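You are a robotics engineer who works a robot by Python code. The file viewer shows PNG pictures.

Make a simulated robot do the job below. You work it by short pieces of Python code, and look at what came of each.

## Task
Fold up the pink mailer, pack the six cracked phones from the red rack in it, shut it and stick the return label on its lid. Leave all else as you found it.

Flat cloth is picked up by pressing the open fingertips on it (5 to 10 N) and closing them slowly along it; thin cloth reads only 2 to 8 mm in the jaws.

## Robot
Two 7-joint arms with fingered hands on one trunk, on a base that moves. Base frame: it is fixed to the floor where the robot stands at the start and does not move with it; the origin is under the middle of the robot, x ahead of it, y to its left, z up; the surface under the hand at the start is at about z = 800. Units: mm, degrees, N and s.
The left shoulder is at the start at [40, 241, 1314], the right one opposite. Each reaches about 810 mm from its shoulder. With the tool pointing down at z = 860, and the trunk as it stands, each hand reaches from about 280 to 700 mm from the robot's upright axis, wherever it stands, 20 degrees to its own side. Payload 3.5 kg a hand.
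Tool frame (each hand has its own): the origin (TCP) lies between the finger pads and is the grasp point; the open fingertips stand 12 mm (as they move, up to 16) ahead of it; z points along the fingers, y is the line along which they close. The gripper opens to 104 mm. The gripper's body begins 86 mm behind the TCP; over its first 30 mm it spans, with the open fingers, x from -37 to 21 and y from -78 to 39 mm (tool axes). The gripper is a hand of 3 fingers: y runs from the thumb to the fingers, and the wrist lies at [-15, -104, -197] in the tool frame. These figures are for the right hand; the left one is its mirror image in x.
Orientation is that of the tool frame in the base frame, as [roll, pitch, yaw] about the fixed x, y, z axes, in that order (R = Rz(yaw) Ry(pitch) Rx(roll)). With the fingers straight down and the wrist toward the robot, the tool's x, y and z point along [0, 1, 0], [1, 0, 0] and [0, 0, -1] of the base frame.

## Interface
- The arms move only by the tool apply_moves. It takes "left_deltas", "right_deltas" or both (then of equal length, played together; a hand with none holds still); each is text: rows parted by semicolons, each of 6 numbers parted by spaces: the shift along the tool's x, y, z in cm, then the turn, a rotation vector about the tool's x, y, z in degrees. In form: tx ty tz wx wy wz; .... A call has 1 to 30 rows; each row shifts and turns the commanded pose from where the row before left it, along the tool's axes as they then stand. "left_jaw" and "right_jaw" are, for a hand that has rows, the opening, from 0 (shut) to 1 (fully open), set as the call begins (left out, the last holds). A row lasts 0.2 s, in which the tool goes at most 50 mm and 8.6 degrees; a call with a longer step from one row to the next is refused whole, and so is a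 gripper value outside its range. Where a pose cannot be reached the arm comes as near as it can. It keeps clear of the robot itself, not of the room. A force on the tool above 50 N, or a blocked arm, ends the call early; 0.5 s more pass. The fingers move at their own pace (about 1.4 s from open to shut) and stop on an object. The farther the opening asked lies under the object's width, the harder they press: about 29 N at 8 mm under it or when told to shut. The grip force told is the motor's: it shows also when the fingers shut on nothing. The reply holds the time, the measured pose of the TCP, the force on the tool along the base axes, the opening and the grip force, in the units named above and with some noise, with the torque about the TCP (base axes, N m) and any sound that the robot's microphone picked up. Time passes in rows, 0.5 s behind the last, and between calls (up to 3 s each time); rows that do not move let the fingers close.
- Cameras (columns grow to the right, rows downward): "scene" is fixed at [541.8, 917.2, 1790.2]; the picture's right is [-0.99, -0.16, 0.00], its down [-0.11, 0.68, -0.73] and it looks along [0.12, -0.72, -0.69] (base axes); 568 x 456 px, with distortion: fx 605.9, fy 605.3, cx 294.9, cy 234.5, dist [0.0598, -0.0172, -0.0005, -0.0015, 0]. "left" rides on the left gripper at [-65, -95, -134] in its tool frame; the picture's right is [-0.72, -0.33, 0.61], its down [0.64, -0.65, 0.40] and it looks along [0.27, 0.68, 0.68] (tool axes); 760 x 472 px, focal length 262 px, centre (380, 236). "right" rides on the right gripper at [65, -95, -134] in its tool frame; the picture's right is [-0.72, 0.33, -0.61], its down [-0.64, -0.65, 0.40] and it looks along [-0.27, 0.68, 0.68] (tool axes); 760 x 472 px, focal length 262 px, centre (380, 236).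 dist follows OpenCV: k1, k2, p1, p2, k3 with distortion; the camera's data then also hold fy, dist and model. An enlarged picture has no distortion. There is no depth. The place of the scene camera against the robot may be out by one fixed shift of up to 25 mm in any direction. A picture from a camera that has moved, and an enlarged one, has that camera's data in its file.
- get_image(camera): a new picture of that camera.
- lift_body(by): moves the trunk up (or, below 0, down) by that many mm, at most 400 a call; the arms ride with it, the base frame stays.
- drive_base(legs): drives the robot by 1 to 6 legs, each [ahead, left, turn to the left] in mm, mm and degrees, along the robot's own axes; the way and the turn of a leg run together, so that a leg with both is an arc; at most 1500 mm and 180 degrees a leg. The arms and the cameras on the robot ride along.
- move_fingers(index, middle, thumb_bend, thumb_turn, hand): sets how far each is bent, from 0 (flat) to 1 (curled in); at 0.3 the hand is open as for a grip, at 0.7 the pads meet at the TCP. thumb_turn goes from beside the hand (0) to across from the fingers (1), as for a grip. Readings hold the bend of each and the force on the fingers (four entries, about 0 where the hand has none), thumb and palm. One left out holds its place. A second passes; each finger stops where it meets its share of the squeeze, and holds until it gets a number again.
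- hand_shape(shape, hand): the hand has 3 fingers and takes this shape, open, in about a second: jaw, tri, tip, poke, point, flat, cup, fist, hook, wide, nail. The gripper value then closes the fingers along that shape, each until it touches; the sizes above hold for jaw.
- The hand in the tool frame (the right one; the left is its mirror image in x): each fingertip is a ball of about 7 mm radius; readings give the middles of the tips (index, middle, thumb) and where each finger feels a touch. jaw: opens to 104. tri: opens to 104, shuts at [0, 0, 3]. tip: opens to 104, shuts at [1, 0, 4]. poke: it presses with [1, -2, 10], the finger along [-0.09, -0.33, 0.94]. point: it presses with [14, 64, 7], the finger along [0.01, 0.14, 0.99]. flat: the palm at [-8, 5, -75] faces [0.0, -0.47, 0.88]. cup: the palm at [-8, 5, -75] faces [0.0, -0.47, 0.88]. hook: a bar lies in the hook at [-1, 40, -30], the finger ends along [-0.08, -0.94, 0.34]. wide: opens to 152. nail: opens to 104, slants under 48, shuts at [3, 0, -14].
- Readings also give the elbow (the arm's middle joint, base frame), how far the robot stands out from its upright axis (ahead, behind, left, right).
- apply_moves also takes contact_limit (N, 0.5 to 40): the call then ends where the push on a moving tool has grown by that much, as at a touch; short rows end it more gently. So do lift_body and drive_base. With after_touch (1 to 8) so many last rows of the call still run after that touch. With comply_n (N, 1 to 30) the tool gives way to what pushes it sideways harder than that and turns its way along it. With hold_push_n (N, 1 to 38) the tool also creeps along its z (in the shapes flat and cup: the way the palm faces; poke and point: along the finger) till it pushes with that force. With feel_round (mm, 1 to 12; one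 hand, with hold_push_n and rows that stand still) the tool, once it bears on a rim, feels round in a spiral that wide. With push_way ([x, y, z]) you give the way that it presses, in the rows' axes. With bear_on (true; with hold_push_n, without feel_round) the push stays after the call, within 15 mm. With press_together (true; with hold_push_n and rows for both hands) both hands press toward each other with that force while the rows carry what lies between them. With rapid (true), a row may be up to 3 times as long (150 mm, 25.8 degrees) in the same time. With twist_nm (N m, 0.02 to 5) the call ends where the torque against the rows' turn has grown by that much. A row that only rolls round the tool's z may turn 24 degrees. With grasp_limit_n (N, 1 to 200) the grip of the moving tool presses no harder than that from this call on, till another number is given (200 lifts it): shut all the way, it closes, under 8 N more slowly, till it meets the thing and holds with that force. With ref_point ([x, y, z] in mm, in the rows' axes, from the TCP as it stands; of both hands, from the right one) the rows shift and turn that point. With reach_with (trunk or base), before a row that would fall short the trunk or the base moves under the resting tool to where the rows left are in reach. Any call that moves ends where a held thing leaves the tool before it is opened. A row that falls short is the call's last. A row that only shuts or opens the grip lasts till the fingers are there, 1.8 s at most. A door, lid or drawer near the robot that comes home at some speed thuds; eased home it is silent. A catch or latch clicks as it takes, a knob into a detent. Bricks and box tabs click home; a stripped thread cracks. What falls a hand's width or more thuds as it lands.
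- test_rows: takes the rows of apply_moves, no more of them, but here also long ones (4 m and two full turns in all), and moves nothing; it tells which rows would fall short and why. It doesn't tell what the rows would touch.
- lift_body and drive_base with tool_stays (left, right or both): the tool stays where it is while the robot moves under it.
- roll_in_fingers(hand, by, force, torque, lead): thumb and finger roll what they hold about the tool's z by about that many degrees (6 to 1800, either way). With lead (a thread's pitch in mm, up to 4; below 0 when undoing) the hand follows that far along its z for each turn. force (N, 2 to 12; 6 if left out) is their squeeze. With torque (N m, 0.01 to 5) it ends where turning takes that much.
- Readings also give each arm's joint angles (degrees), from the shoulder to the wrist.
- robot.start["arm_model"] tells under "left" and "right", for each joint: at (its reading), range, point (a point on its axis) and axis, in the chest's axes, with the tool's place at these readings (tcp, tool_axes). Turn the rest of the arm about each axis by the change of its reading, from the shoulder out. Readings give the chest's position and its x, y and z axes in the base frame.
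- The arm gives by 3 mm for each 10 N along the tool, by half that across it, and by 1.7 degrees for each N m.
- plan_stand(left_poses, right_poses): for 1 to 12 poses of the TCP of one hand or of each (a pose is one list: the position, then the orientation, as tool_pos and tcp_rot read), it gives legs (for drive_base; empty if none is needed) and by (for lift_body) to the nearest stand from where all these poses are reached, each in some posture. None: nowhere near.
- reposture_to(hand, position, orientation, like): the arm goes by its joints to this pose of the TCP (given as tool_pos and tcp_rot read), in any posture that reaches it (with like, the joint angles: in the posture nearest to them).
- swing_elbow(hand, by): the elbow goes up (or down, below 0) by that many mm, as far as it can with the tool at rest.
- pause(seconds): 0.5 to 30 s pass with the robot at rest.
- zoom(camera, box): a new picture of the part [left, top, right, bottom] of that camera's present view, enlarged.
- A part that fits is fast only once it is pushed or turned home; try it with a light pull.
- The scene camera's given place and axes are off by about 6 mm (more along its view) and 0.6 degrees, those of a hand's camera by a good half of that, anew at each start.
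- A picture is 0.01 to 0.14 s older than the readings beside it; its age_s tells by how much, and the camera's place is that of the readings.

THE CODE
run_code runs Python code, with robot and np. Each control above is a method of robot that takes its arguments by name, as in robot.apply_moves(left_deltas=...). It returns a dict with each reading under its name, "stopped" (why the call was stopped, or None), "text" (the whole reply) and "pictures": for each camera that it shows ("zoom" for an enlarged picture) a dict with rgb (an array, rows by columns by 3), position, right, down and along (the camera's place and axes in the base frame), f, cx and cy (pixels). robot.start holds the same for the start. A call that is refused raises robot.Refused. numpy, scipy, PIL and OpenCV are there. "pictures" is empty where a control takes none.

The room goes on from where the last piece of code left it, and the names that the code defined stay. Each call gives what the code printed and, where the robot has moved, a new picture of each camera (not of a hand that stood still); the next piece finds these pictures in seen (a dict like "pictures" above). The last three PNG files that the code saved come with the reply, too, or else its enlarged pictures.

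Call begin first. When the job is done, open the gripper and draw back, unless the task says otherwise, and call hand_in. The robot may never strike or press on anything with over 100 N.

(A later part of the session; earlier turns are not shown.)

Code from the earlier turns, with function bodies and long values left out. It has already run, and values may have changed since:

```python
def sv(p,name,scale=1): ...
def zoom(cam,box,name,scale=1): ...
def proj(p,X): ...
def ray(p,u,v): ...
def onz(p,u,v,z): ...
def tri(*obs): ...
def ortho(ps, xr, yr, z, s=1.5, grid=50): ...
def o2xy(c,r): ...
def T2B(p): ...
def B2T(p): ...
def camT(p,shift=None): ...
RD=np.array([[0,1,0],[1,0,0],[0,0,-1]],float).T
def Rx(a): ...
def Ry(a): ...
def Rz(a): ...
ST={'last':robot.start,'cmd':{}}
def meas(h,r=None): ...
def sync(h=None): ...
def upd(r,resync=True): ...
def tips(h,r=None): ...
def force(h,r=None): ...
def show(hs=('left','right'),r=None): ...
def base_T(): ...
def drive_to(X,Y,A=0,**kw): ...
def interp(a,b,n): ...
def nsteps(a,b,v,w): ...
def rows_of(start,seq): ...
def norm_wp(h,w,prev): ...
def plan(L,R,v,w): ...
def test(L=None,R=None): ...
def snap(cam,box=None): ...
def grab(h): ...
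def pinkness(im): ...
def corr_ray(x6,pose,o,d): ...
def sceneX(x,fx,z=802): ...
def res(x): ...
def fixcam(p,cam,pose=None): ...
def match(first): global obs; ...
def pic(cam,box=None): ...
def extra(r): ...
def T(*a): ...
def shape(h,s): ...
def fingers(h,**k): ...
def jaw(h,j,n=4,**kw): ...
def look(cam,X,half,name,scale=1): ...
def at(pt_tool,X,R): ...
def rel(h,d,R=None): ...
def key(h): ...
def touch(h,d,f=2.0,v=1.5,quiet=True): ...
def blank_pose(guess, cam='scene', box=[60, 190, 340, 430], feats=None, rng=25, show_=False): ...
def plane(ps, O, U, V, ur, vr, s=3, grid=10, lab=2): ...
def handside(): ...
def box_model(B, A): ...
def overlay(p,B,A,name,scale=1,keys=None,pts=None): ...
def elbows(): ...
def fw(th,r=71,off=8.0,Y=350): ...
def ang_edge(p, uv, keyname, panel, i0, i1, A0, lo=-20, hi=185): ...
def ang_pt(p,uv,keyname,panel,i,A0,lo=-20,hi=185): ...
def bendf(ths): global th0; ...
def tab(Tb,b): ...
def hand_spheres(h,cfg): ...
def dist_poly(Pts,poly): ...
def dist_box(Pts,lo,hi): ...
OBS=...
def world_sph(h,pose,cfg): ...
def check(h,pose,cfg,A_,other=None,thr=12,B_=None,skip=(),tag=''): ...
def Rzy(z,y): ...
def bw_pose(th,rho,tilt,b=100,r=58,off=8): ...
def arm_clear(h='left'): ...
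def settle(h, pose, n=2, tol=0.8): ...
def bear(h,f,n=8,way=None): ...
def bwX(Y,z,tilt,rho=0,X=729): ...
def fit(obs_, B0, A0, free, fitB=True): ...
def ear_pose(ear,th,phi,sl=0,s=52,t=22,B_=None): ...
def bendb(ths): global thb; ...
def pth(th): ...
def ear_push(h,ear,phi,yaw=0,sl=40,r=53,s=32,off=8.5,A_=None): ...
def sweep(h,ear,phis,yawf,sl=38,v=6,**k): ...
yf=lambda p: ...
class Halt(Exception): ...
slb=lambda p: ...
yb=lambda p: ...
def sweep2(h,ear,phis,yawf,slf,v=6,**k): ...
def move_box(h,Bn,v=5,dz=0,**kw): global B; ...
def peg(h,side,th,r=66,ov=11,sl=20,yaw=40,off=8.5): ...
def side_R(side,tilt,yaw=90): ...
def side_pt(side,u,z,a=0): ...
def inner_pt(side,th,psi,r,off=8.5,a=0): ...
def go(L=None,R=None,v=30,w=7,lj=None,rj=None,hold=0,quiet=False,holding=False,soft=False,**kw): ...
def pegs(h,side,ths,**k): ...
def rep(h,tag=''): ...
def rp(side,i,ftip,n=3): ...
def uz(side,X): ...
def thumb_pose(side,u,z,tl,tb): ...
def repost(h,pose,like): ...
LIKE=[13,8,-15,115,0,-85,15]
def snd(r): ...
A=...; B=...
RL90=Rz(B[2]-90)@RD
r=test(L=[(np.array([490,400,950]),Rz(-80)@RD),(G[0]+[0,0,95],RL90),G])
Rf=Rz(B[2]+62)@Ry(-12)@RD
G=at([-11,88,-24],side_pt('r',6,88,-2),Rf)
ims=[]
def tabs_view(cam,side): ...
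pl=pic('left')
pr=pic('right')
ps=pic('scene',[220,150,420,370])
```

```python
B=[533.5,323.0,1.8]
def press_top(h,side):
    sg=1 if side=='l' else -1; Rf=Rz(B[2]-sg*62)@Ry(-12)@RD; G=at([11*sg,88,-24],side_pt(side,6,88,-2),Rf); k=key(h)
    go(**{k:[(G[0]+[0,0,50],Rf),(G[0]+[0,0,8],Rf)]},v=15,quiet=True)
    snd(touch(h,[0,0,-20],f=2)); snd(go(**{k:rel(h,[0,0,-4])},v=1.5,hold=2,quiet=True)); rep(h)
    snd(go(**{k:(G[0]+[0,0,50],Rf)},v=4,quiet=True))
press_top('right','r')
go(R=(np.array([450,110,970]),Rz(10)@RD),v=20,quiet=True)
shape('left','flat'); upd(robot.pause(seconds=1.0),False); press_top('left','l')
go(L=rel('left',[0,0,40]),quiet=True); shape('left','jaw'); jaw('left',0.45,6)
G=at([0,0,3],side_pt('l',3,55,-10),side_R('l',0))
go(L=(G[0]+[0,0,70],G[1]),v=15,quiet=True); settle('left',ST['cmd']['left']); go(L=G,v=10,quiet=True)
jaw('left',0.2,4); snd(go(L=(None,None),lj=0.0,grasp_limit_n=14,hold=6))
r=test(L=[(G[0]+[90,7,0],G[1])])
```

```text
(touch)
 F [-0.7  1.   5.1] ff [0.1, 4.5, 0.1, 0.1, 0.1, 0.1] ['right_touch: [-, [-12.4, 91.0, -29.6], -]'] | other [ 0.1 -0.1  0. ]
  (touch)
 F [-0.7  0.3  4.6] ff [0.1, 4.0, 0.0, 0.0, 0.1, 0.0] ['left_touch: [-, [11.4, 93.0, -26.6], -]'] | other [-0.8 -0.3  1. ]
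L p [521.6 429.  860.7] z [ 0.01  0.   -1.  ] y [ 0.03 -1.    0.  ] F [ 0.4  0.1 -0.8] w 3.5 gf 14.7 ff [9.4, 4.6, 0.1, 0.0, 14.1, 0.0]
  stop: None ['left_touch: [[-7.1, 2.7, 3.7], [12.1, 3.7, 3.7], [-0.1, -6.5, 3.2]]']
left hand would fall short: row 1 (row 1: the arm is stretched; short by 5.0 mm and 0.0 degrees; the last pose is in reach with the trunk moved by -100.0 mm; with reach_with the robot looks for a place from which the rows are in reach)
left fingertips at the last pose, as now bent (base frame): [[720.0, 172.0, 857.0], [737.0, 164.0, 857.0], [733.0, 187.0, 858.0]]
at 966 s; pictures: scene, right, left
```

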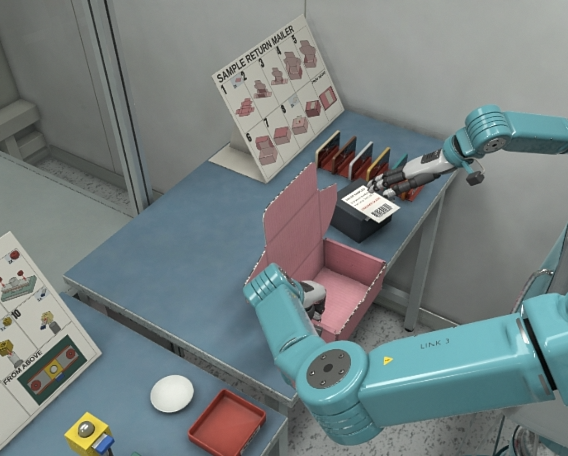

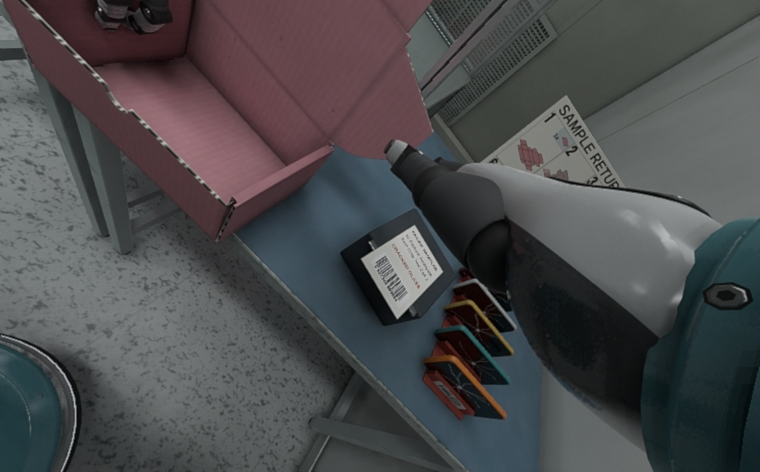

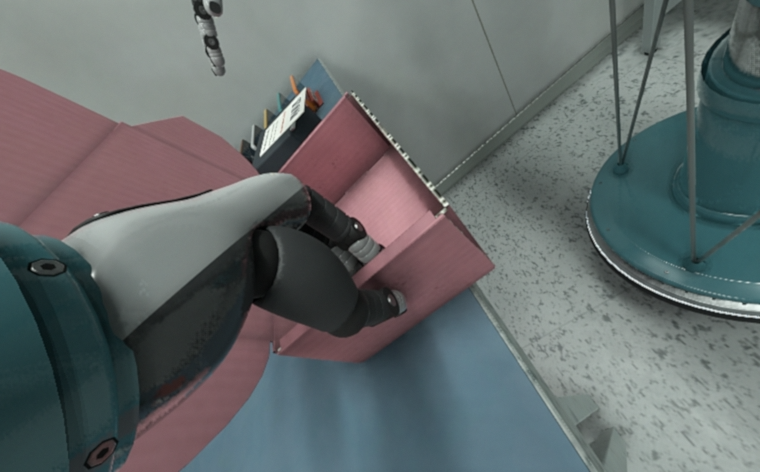

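```python
snd(move_box('left',[608,325,1.8]))
jaw('left',0.4,5); go(L=rel('left',[0,0,75]),v=15,quiet=True)
go(L=(np.array([480,520,960]),Rz(-60)@RD),v=20,quiet=True)
drive_to(-130,330,0)
repost('left',(np.array([300,560,980]),RD),LIKE)
shape('right','jaw')
drive_to(60,250,0)
go(L=(np.array([470,470,990]),Rz(-15)@RD),quiet=True); show()
pl=pic('left'); pr=pic('right'); ps=pic('scene',[180,120,400,340]); K=['base','f','b','sl','sr','lid','dl','dr']
overlay(pl,B,A,'z1.png',1.3,keys=K); overlay(ps,B,A,'z2.png',1.7,keys=K);
```

```text
L p [597.  430.6 859.9] z [ 0.01 -0.   -1.  ] y [ 0.03 -1.    0.  ] F [-0.   0.5 -0.6] w 3.4 gf 13.9 ff [9.1, 5.3, 0.0, 0.1, 14.3, 0.1]
  stop: None ['left_touch: [[-6.8, 3.4, 4.0], [11.1, 4.4, 3.9], [-0.5, -6.0, 3.5]]']
base [-134.74  331.46    0.05] None []
left [11.8, 17.0, -9.2, 127.4, 10.1, -95.6, 17.7] None []
base [ 63.19 246.53  -0.55] None []
L p [469.3 468.9 991. ] z [ 0.  0. -1.] y [ 0.97 -0.25  0.  ] F [-0.6  0.4 -0.6] w 37.9 gf 0.0 ff [0.0, 0.1, 0.1, 0.0, 0.0, 0.0]
R p [460.2  20.6 965.6] z [-0.03 -0.01 -1.  ] y [ 0.99  0.15 -0.03] F [ 0.3 -1.  -1.1] w 101.4 gf 0.1 ff [0.0, 0.1, 0.1, 0.1, 0.0, 0.1]
at 988 s; pictures: scene, right, left, z1.png, z2.png
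```

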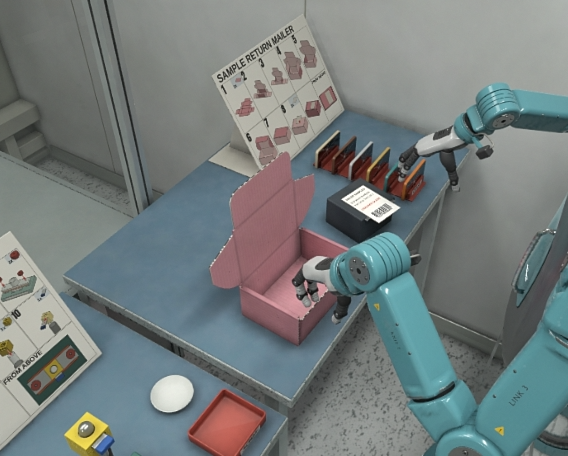

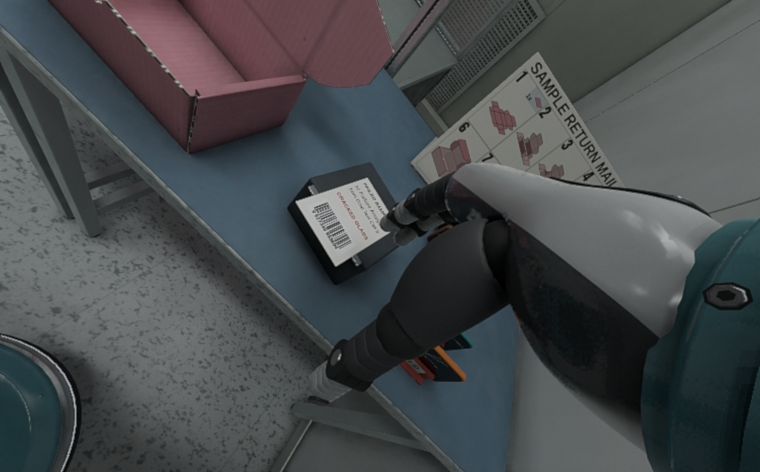

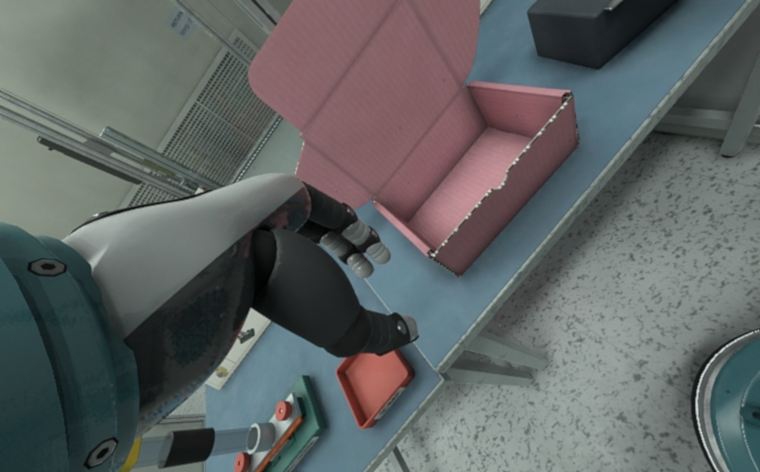

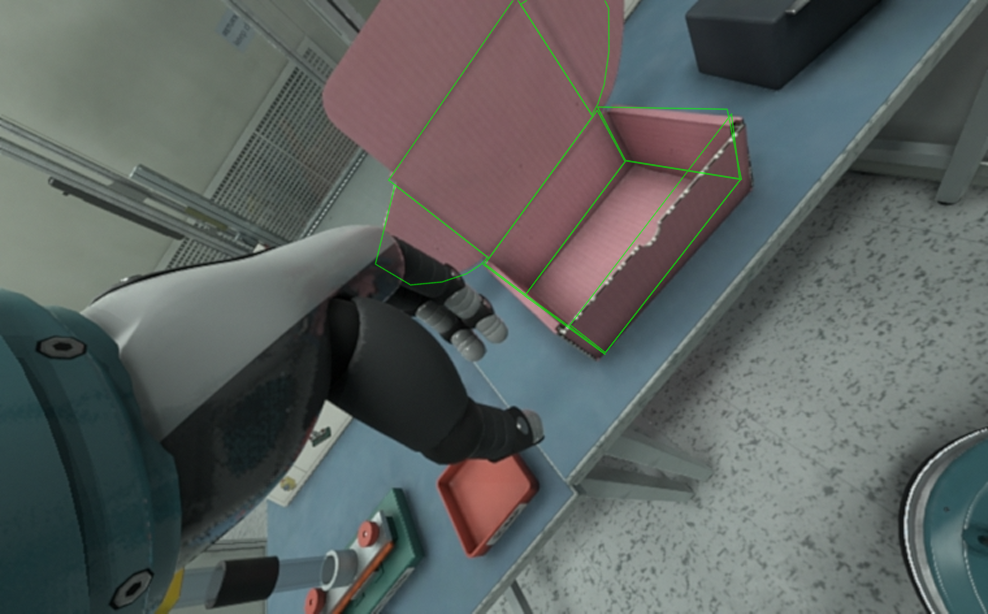

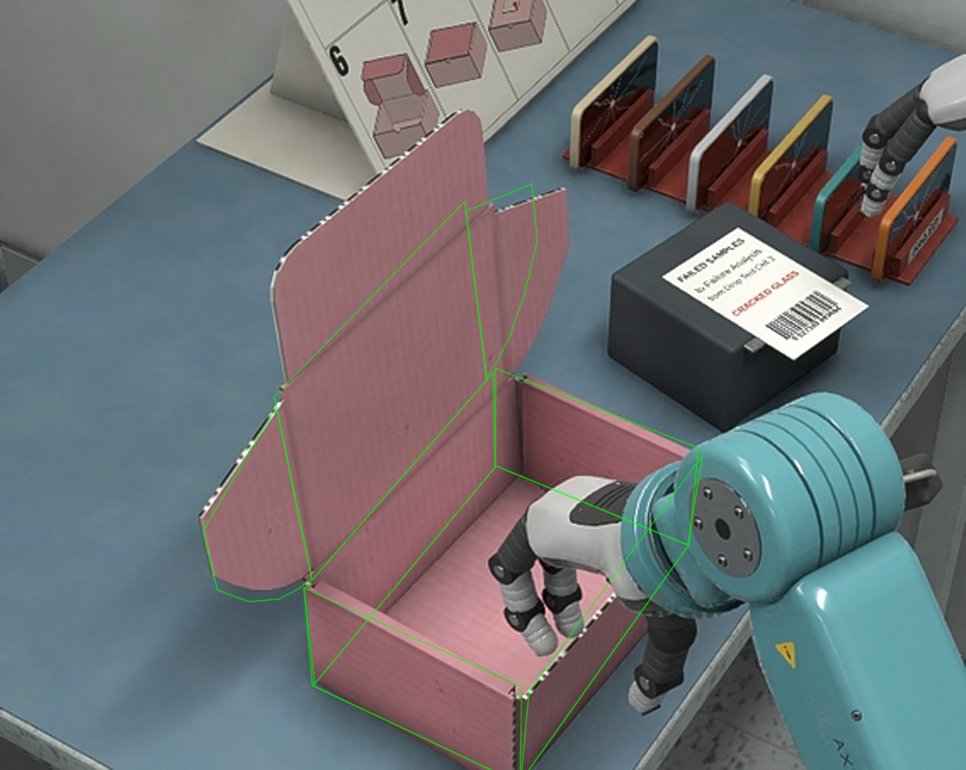

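```python
print(B, A)
show()
```

```text
[608, 325, 1.8] {'f': 87.01909407823315, 'bl': 88.10330275741288, 'b': 88.9963432194818, 'lid': -5.245659906753018, 'fl': 85.04630838233355, 'fr': 85.0, 'br': 90.0, 'sr': 90.0, 'ir': 180.0, 'sl': 90.0, 'il': 180.0}
L p [469.3 468.9 991. ] z [ 0.  0. -1.] y [ 0.97 -0.25  0.  ] F [-0.6  0.4 -0.6] w 37.9 gf 0.0 ff [0.0, 0.1, 0.1, 0.0, 0.0, 0.0]
R p [460.2  20.6 965.6] z [-0.03 -0.01 -1.  ] y [ 0.99  0.15 -0.03] F [ 0.3 -1.  -1.1] w 101.4 gf 0.1 ff [0.0, 0.1, 0.1, 0.1, 0.0, 0.1]
at 988 s; pictures: none, as the robot has not moved
```

```python
K=['base','f','b','lid','dl','dr','t','sl','sr']
B,A=fit([(ps,1.7,519,378,'b',1),(ps,1.7,308,583,'b',2),(ps,1.7,524,698,'f',2),(ps,1.7,565,188,'dr',5),(ps,1.7,204,517,'dl',5),
 (pl,1,572,95,'f',1),(pl,1,433,257,'f',2),(pl,1,459,275,'base',3),(pl,1,579,145,'base',0),(pl,1,467,85,'b',1)],[600,325,-3.5],A,['lid','dl','dr'])
ps=pic('scene',[180,120,400,340]); pl=pic('left'); pr=pic('right')
overlay(ps,B,A,'a.png',1.7,keys=K); overlay(pl,B,A,'b.png',1.5,keys=K); overlay(pr,B,A,'c.png',1.5,keys=K)
```

```text
B [600.2 327.3  -2.6] {'lid': -14.6, 'dl': 14.4, 'dr': 14.2} res [1.2 1.1 2.3 2.1 0.2 0.6 2.4 2.2 0.5 3. ]
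at 988 s; pictures: a.png, b.png, c.png
```

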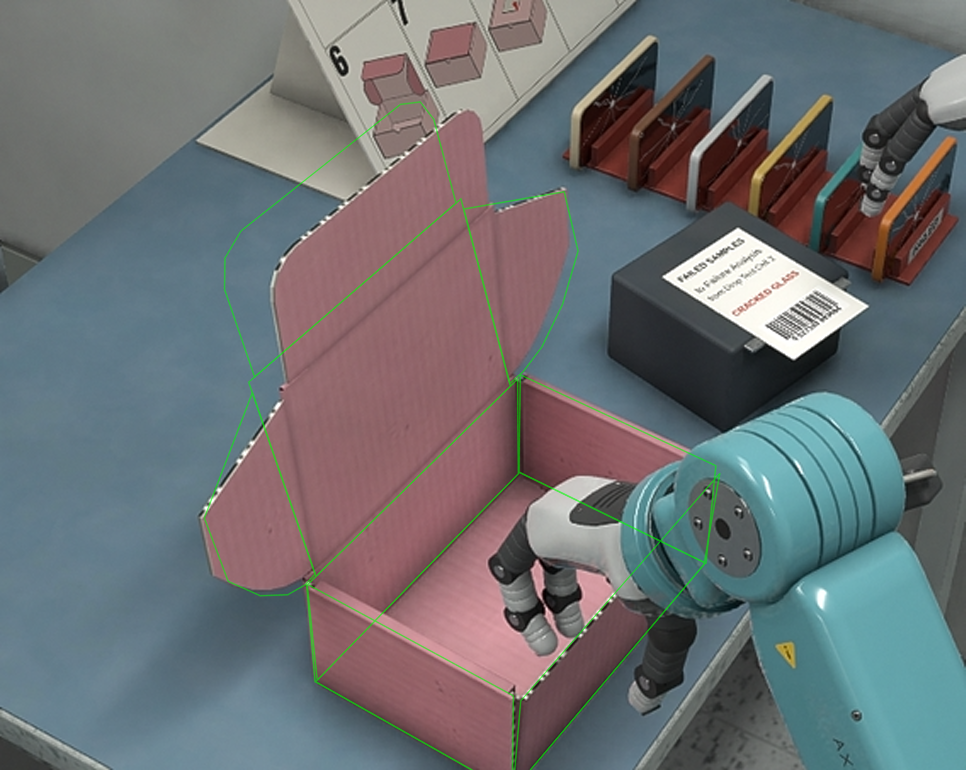

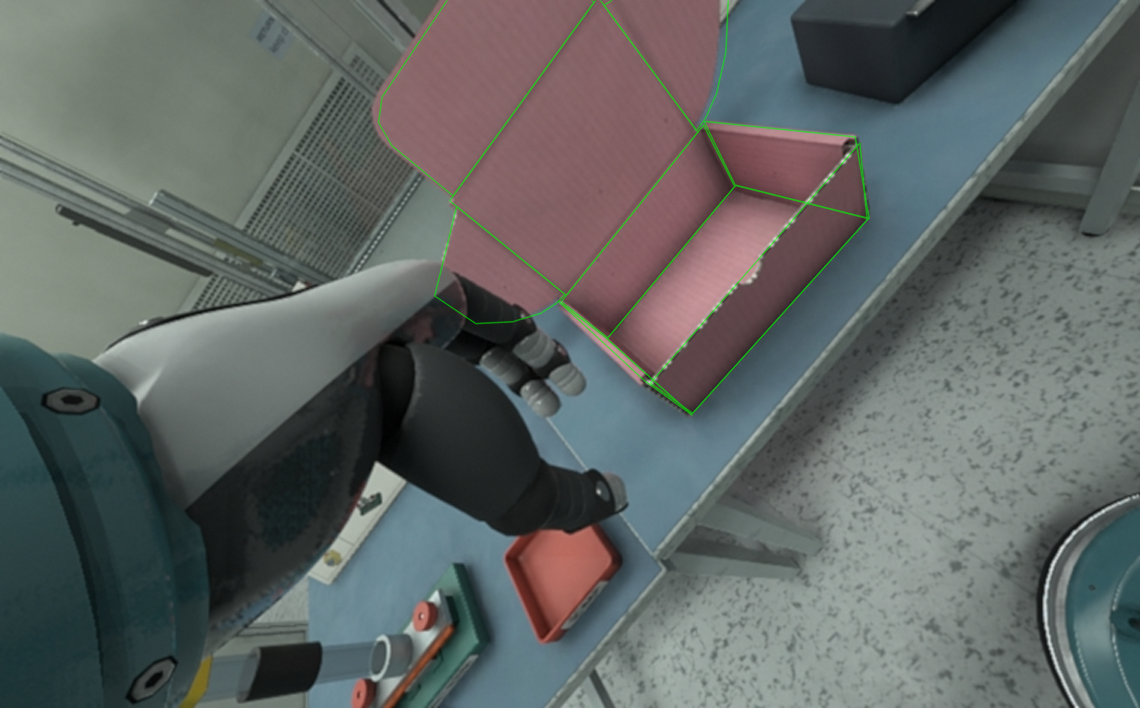

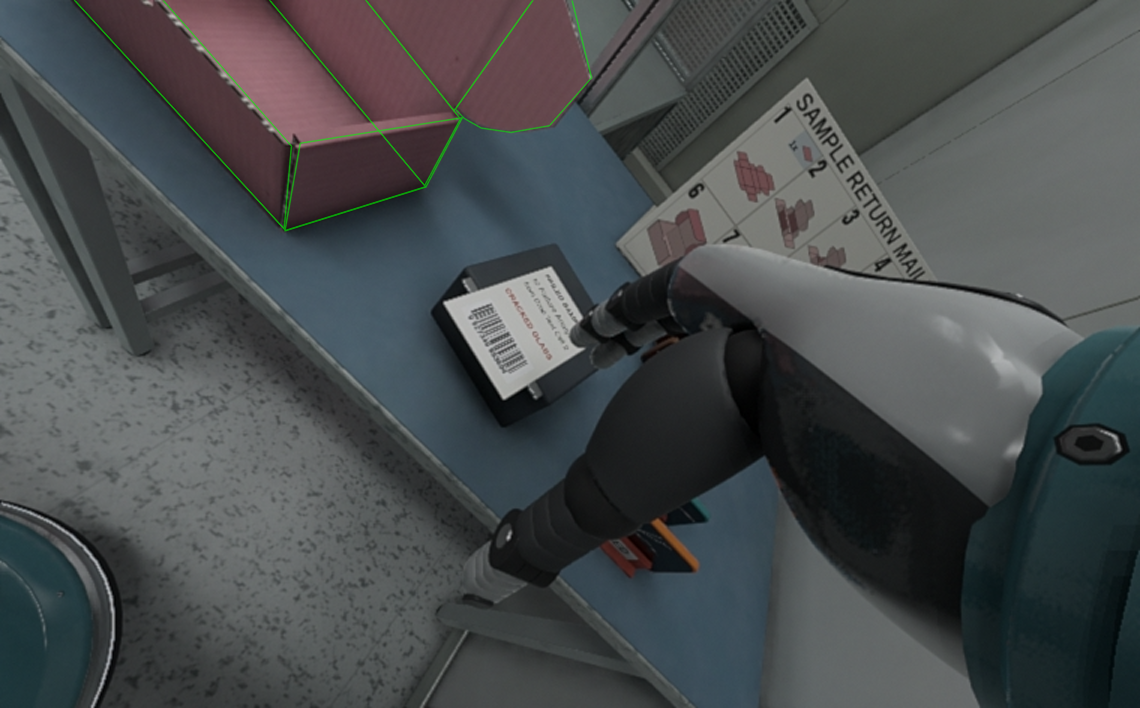

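```python
B,A=fit([(ps,1.7,519,376,'b',1),(ps,1.7,308,583,'b',2),(ps,1.7,522,698,'f',2),(ps,1.7,565,188,'dr',5),(ps,1.7,204,517,'dl',5),(ps,1.7,287,387,'lid',2),(ps,1.7,400,160,'t',(3,4)),(ps,1.7,320,225,'t',(3,4)),
 (pl,1.5,858,142,'f',1),(pl,1.5,650,385,'f',2),(pl,1.5,689,412,'base',3),(pl,1.5,868,217,'base',0),(pl,1.5,701,127,'b',1),(pr,1.5,286,229,'base',0),(pr,1.5,424,186,'base',1),(pr,1.5,590,78,'dr',4)],B,A,['lid','dl','dr','t'])
overlay(ps,B,A,'a.png',1.7,keys=K)
pk=look('scene',[680,-165,840],120,'b.png',2)
```

```text
B [601.8 327.   -3.2] {'lid': 2.6, 'dl': -7.7, 'dr': -20.6, 't': -20.4} res [ 1.5  2.4  3.4 12.8  1.4 11.7  0.1  0.1  0.6  3.5  0.5  1.2  3.   0.3  2.2 35.7]
at 988 s; pictures: a.png, b.png
```

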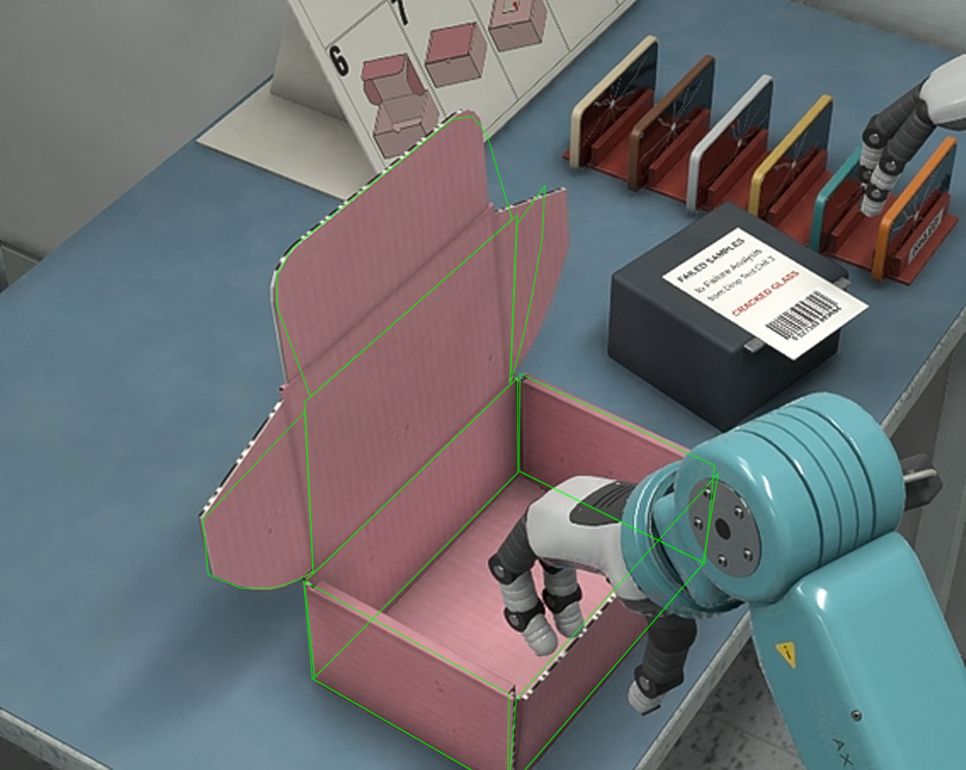

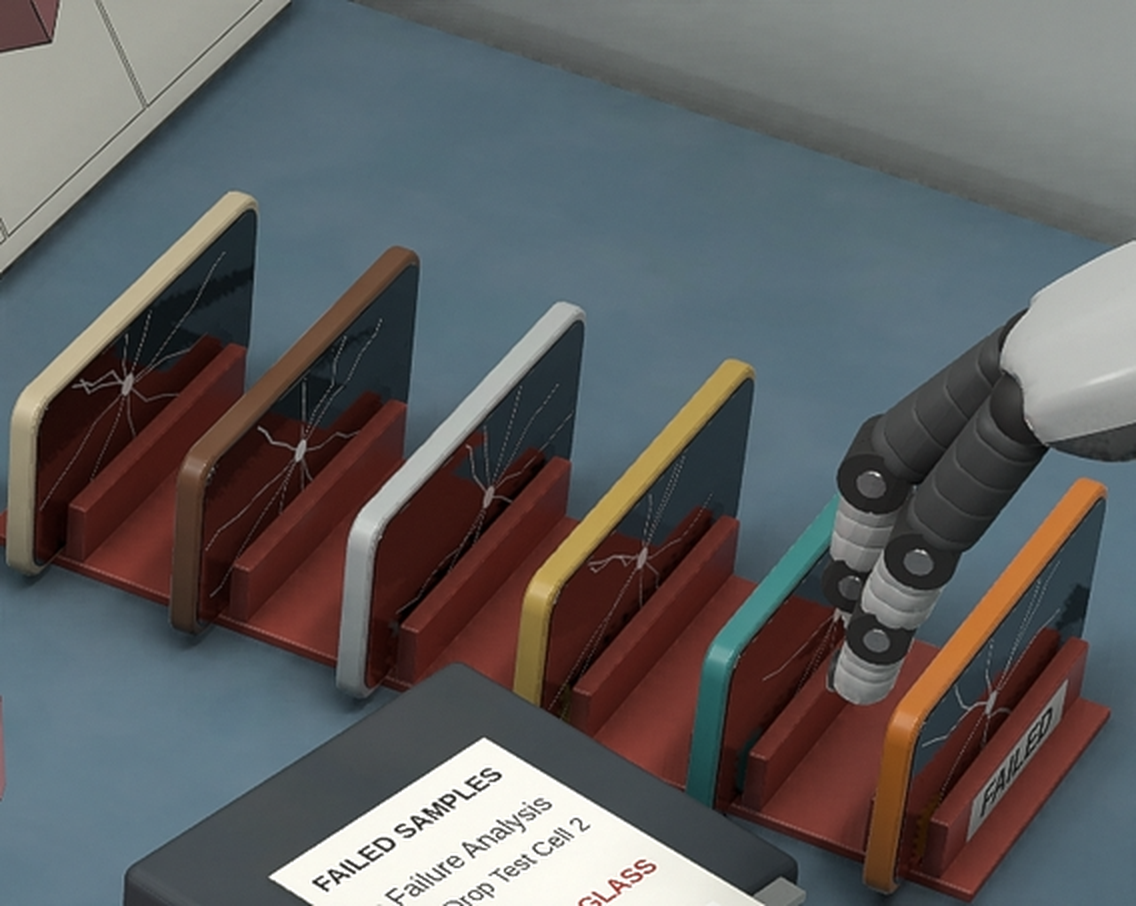

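```python
A.update(lid=-5,dl=0,dr=0,t=0)
B,A=fit([(ps,1.7,519,376,'b',1),(ps,1.7,308,583,'b',2),(ps,1.7,522,698,'f',2),(ps,1.7,565,188,'dr',5),(ps,1.7,204,517,'dl',5),(ps,1.7,287,387,'lid',2),(ps,1.7,400,160,'t',(3,4)),(ps,1.7,320,225,'t',(3,4)),
 (pl,1.5,858,142,'f',1),(pl,1.5,650,385,'f',2),(pl,1.5,689,412,'base',3),(pl,1.5,868,217,'base',0),(pl,1.5,701,127,'b',1),(pr,1.5,286,229,'base',0),(pr,1.5,424,186,'base',1)],B,A,['lid','dl','dr','t'])
overlay(ps,B,A,'a.png',1.7,keys=K)
print(base_T()); print(elbows())
print(ST['last']['text'][:3000])
print(OBS)
```

```text
B [600.7 326.6  -2.8] {'lid': -3.6, 'dl': -0.5, 'dr': -2.6, 't': -1.8} res [1.3 0.8 1.5 1.3 2.3 3.  0.  0.  0.9 2.6 1.7 0.4 3.2 1.1 2. ]
[ 63.71 246.3   -0.55]
elbows [ 161.  595. 1021.] [ 182. -205. 1097.]
None
clock: 987.5
left_tool_pos: [610.1, 260.5, 991.0]
left_tcp_rot: [179.8, -0.2, 53.5]
left_force: [-0.4, 0.6, -0.6]
left_torque: [0.03, 0.03, 0.01]
left_gripper_width: 37.9
left_gripper_force: 0.0
left_shape: jaw
left_bend: [0.54, 0.54, 0.55, 1.0]
left_finger forces: [0.0, 0.1, 0.1, 0.0, 0.0, 0.0]
left_fingertips: [[-5.6, 27.3, 4.5], [11.6, 28.0, 3.5], [0.4, -28.3, 4.3]]
left_joint angles: [9.3, 21.6, -6.6, 132.4, 22.9, -95.0, 8.8]
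left_elbow: [370.7, 492.4, 1021.0]
right_tool_pos: [434.8, -152.1, 965.6]
right_tcp_rot: [-178.0, 0.2, 76.7]
right_force: [-0.1, -1.0, -1.1]
right_torque: [0.0, -0.01, 0.02]
right_gripper_width: 101.4
right_gripper_force: 0.1
right_shape: jaw
right_bend: [0.31, 0.3, 0.3, 0.97]
right_finger forces: [0.0, 0.1, 0.1, 0.1, 0.0, 0.1]
right_fingertips: [[5.8, 58.5, 1.9], [-10.8, 58.9, 4.7], [0.0, -59.2, 1.5]]
right_joint angles: [19.0, 47.4, -32.0, 130.3, 27.8, -81.7, 40.9]
right_elbow: [92.7, -258.0, 1096.8]
left joints allow a turn about the tool's z of: [220.0, -70.0]
trunk travel left (down, up): [-394.0, 360.0]
robot x, y, heading: [150.8, 204.9, -22.4]
stands out: [481.0, 240.0, 413.0, 527.0]
chest position: [170.8, 198.7, 1299.4]
chest axes: [[0.9229, -0.3795, -0.0645], [0.3803, 0.9249, 0.0], [0.0596, -0.0245, 0.9979]]
{'table': ((484, -400, 760), (1077, 547, 800)), 'table2': ((484, 575, 720), (1077, 1200, 760)), 'tray': ((503, 585, 760), (609, 703, 789)), 'dish': ((655, 598, 760), (736, 678, 776)), 'tbase': ((565, 762, 760), (667, 940, 810)), 'tower': ((575, 820, 760), (640, 880, 1065)), 'disp': ((535, -35, 800), (705, 112, 875)), 'rack': ((525, -245, 800), (825, -85, 880)), 'card': ((878, -400, 800), (1077, 42, 1080)), 'card2': ((872, 632, 760), (1077, 1050, 1060))}
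at 988 s; pictures: a.png
```

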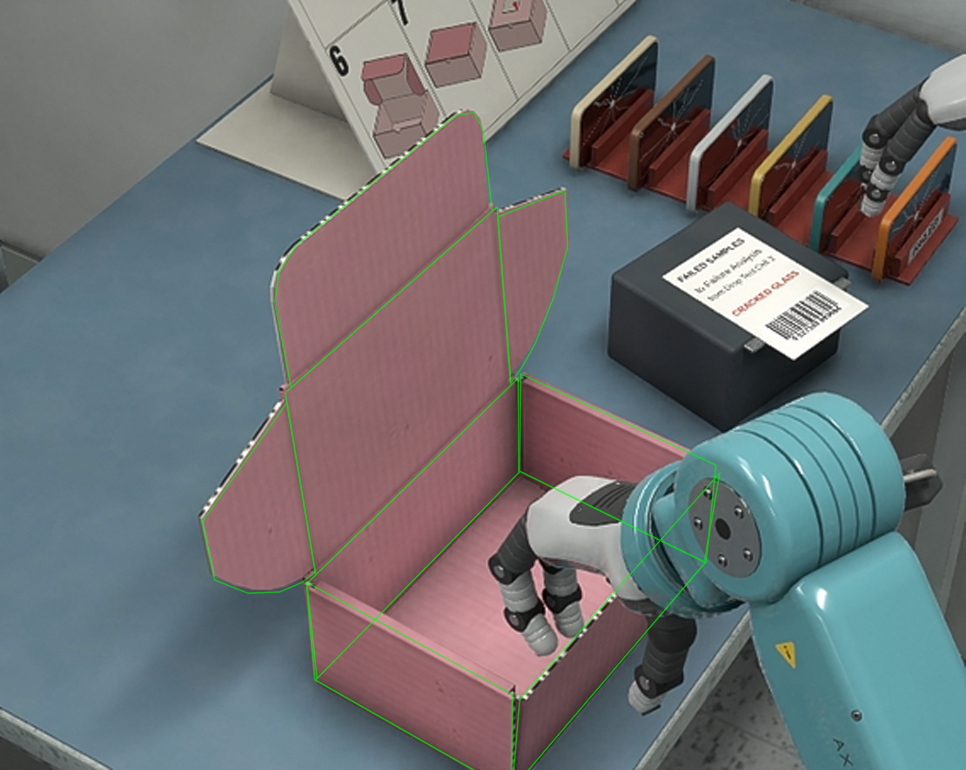

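```python
go(L=((440,510,1020),Rz(-15)@RD),R=((470,-120,1000),RD))
drive_to(170,60)
show(); elbows()
```

```text
L p [ 438.8  508.  1020.3] z [ 0.  0. -1.] y [ 0.97 -0.26  0.  ] F [-0.  -0.4  0.2] w 37.9 gf 0.0 ff [0.0, 0.1, 0.0, 0.0, 0.0, 0.0]
R p [ 469.9 -119.8  998.6] z [ 0.  0. -1.] y [1. 0. 0.] F [ 0.6 -1.2 -0.4] w 101.4 gf 0.1 ff [0.1, 0.1, 0.0, 0.0, 0.0, 0.1]
base [101.16 180.3   -0.55] stopped in leg 1: the robot was blocked (the scanner: something stands in an arm's way); the commanded pose is now the measured one ['stops so far: 1']
L p [ 479.2  440.1 1019.9] z [ 0.  0. -1.] y [ 0.97 -0.26  0.  ] F [-0.2  0.  -0.2] w 37.9 gf 0.1 ff [0.1, 0.1, 0.0, 0.1, 0.1, 0.0]
R p [ 511.5 -187.2  999.9] z [ 0.  0. -1.] y [1. 0. 0.] F [-0.5 -0.  -0.4] w 101.4 gf 0.1 ff [0.0, 0.0, 0.0, 0.1, 0.1, 0.0]
  stop: stopped in leg 1: the robot was blocked (the scanner: something stands in an arm's way); the commanded pose is now the measured one ['stops so far: 1']
elbows [ 188.  556. 1031.] [ 161. -345. 1197.]
at 994 s; pictures: scene, right, left
```

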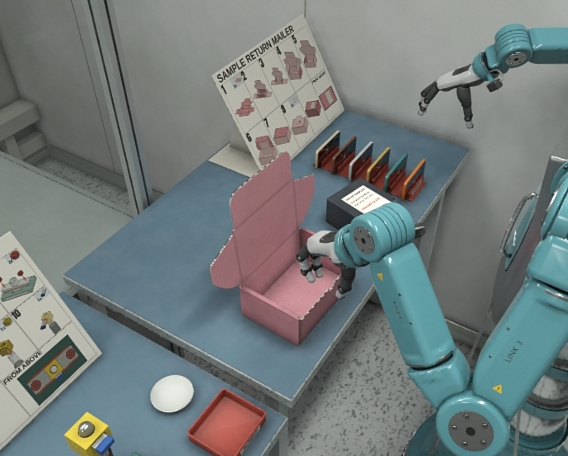

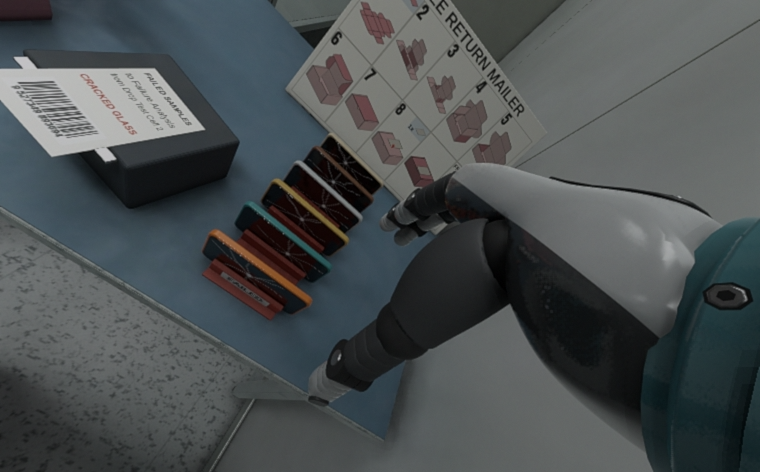

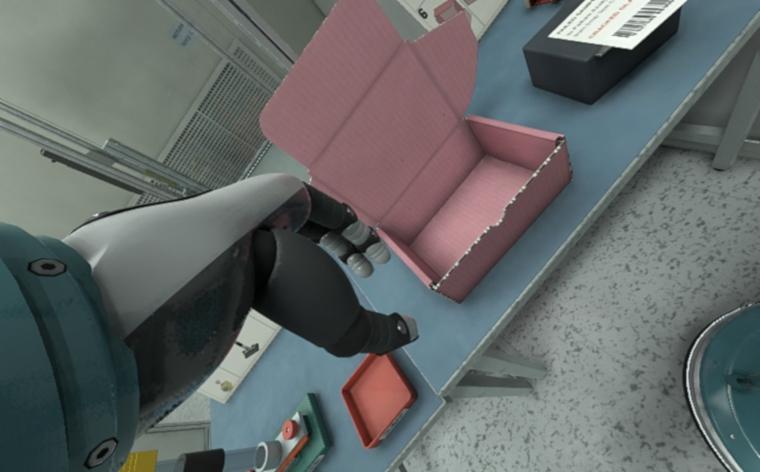

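```python
pr1=look('right',[660,-165,845],120,'a.png',1.6)
drive_to(110,240); elbows()
pr2=look('right',[660,-165,845],120,'b.png',1.6)
pk=look('scene',[680,-165,840],125,'c.png',2)
show()
```

```text
base [113.22 243.21  -0.35] None ['stops so far: 1']
elbows [ 195.  619. 1032.] [ 172. -284. 1196.]
L p [ 487.5  502.1 1020.3] z [ 0.  0. -1.] y [ 0.97 -0.26  0.  ] F [ 0.2 -0.1  0.9] w 37.9 gf 0.0 ff [0.0, 0.1, 0.0, 0.0, 0.0, 0.1]
R p [ 520.1 -126.7 1000. ] z [ 0.  0. -1.] y [1. 0. 0.] F [0.8 0.4 0.2] w 101.4 gf 0.0 ff [0.1, 0.0, 0.0, 0.1, 0.1, 0.0]
  stop: None ['stops so far: 1']
at 995 s; pictures: scene, right, left, a.png, b.png, c.png
```

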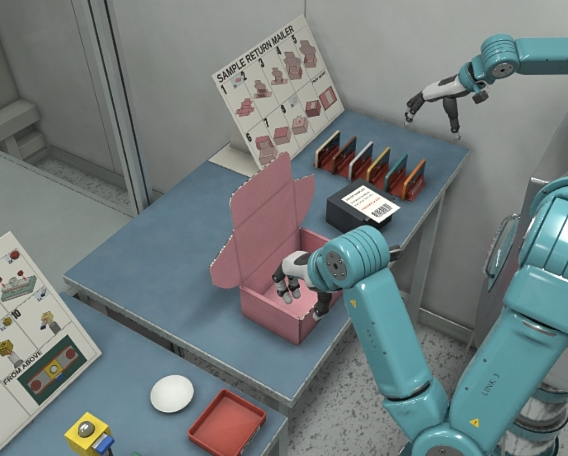

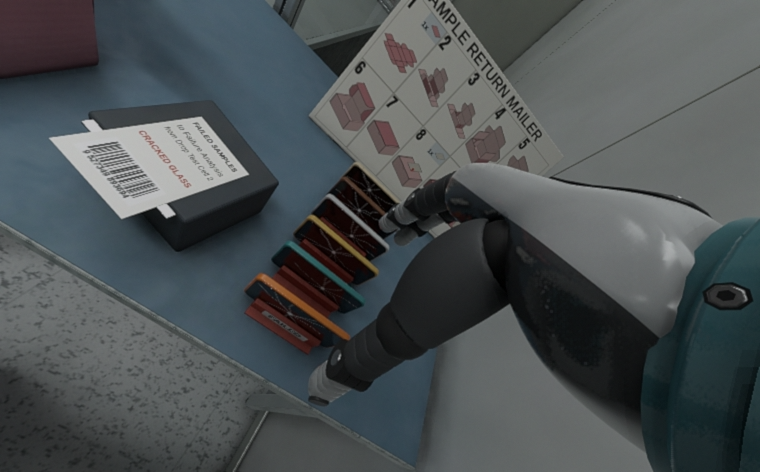

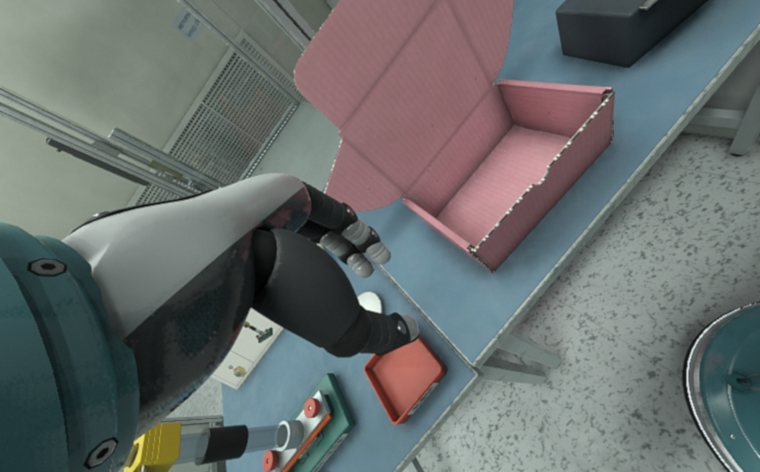

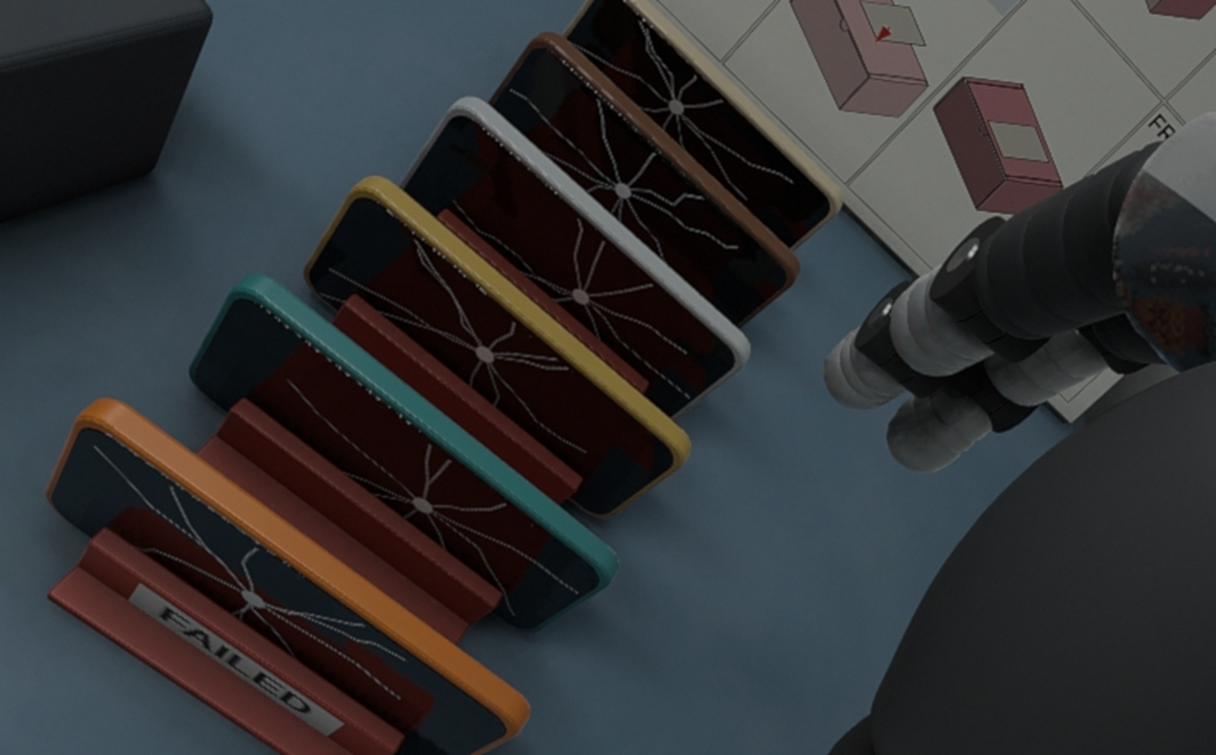

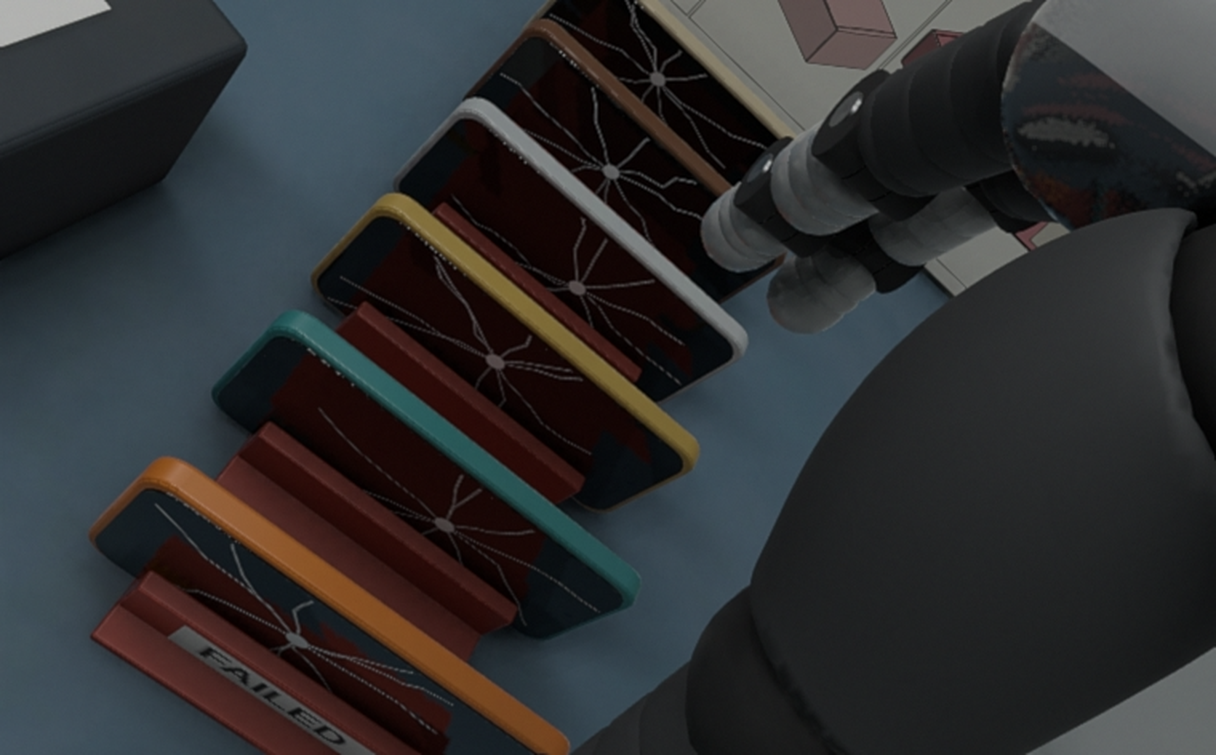

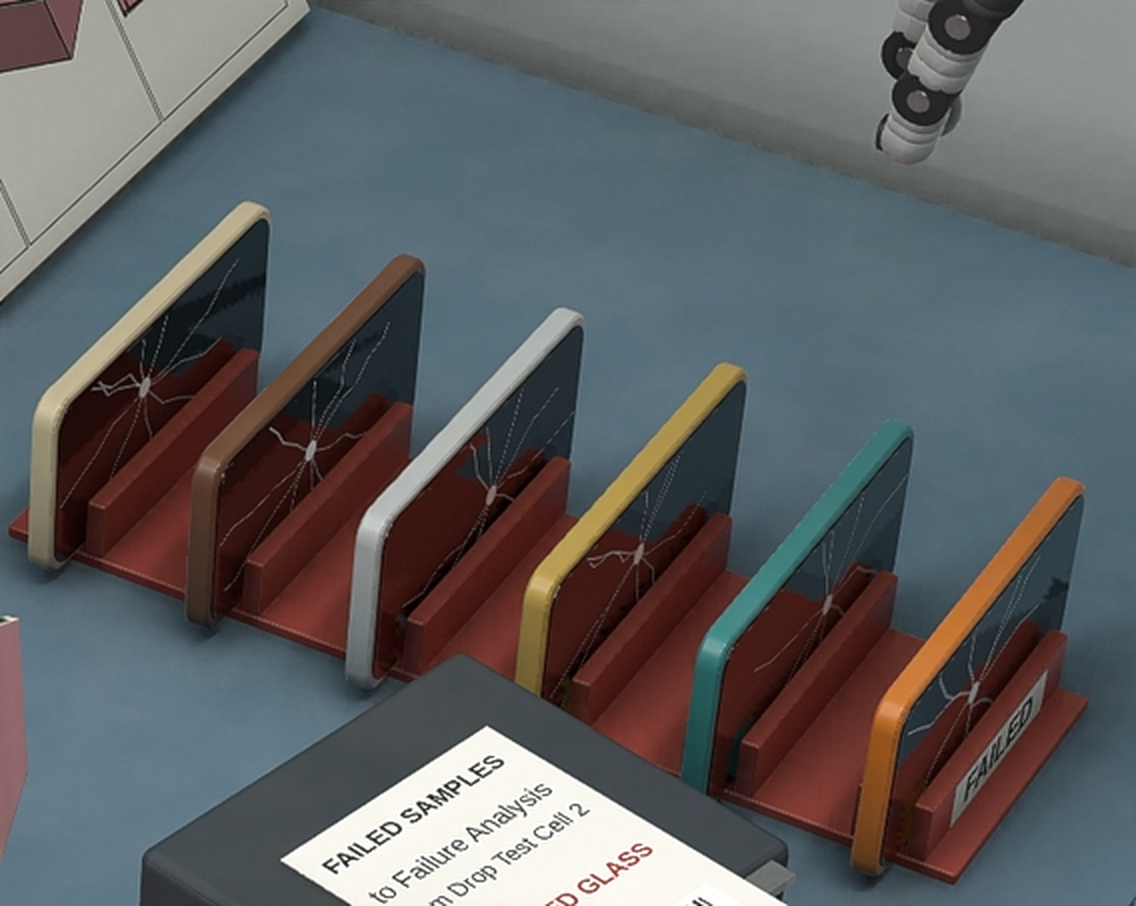

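```python
names=['beige','brown','silver','yellow','teal','orange']
c1=[(677,107),(623,190),(581,297),(486,355),(423,505),(252,599)]
c2=[(657,79),(611,172),(577,288),(495,362),(445,525),(297,641)]
c3=[(145,387),(310,451),(491,494),(638,553),(827,604),(974,693)]
CR=[]
for n,a,b,c in zip(names,c1,c2,c3):
    X=T((pr1,1.6,*a),(pr2,1.6,*b),(pk,2,*c)); print(n,X); CR.append(X[0] if isinstance(X,tuple) else X)
ims=[]
for i in (0,3,5):
    x=CR[i][0]
    ims.append(np.hstack([plane(p,(x,0,0),(0,-1,0),(0,0,1),(70,260),(795,890),3,10) for p in (pr1,pk)]))
sv(np.vstack(ims),'a.png')
sv(np.hstack([ortho(p,(520,840),(-260,-70),877,2.5,20) for p in (pr1,pk)]),'b.png')
```

```text
beige (array([ 792.18, -125.14,  842.08]), [0.9, 0.3, 1.1])
brown (array([ 742.1 , -130.96,  835.84]), [1.1, 0.6, 1.1])
silver (array([ 691.63, -143.85,  832.53]), [1.3, 0.5, 1.4])
yellow (array([ 641.4 , -132.49,  839.32]), [1.1, 0.5, 1.5])
teal (array([ 590.98, -146.64,  833.8 ]), [1.1, 0.6, 1.3])
orange (array([ 540.42, -128.88,  836.44]), [1.0, 0.6, 1.2])
at 995 s; pictures: a.png, b.png
```

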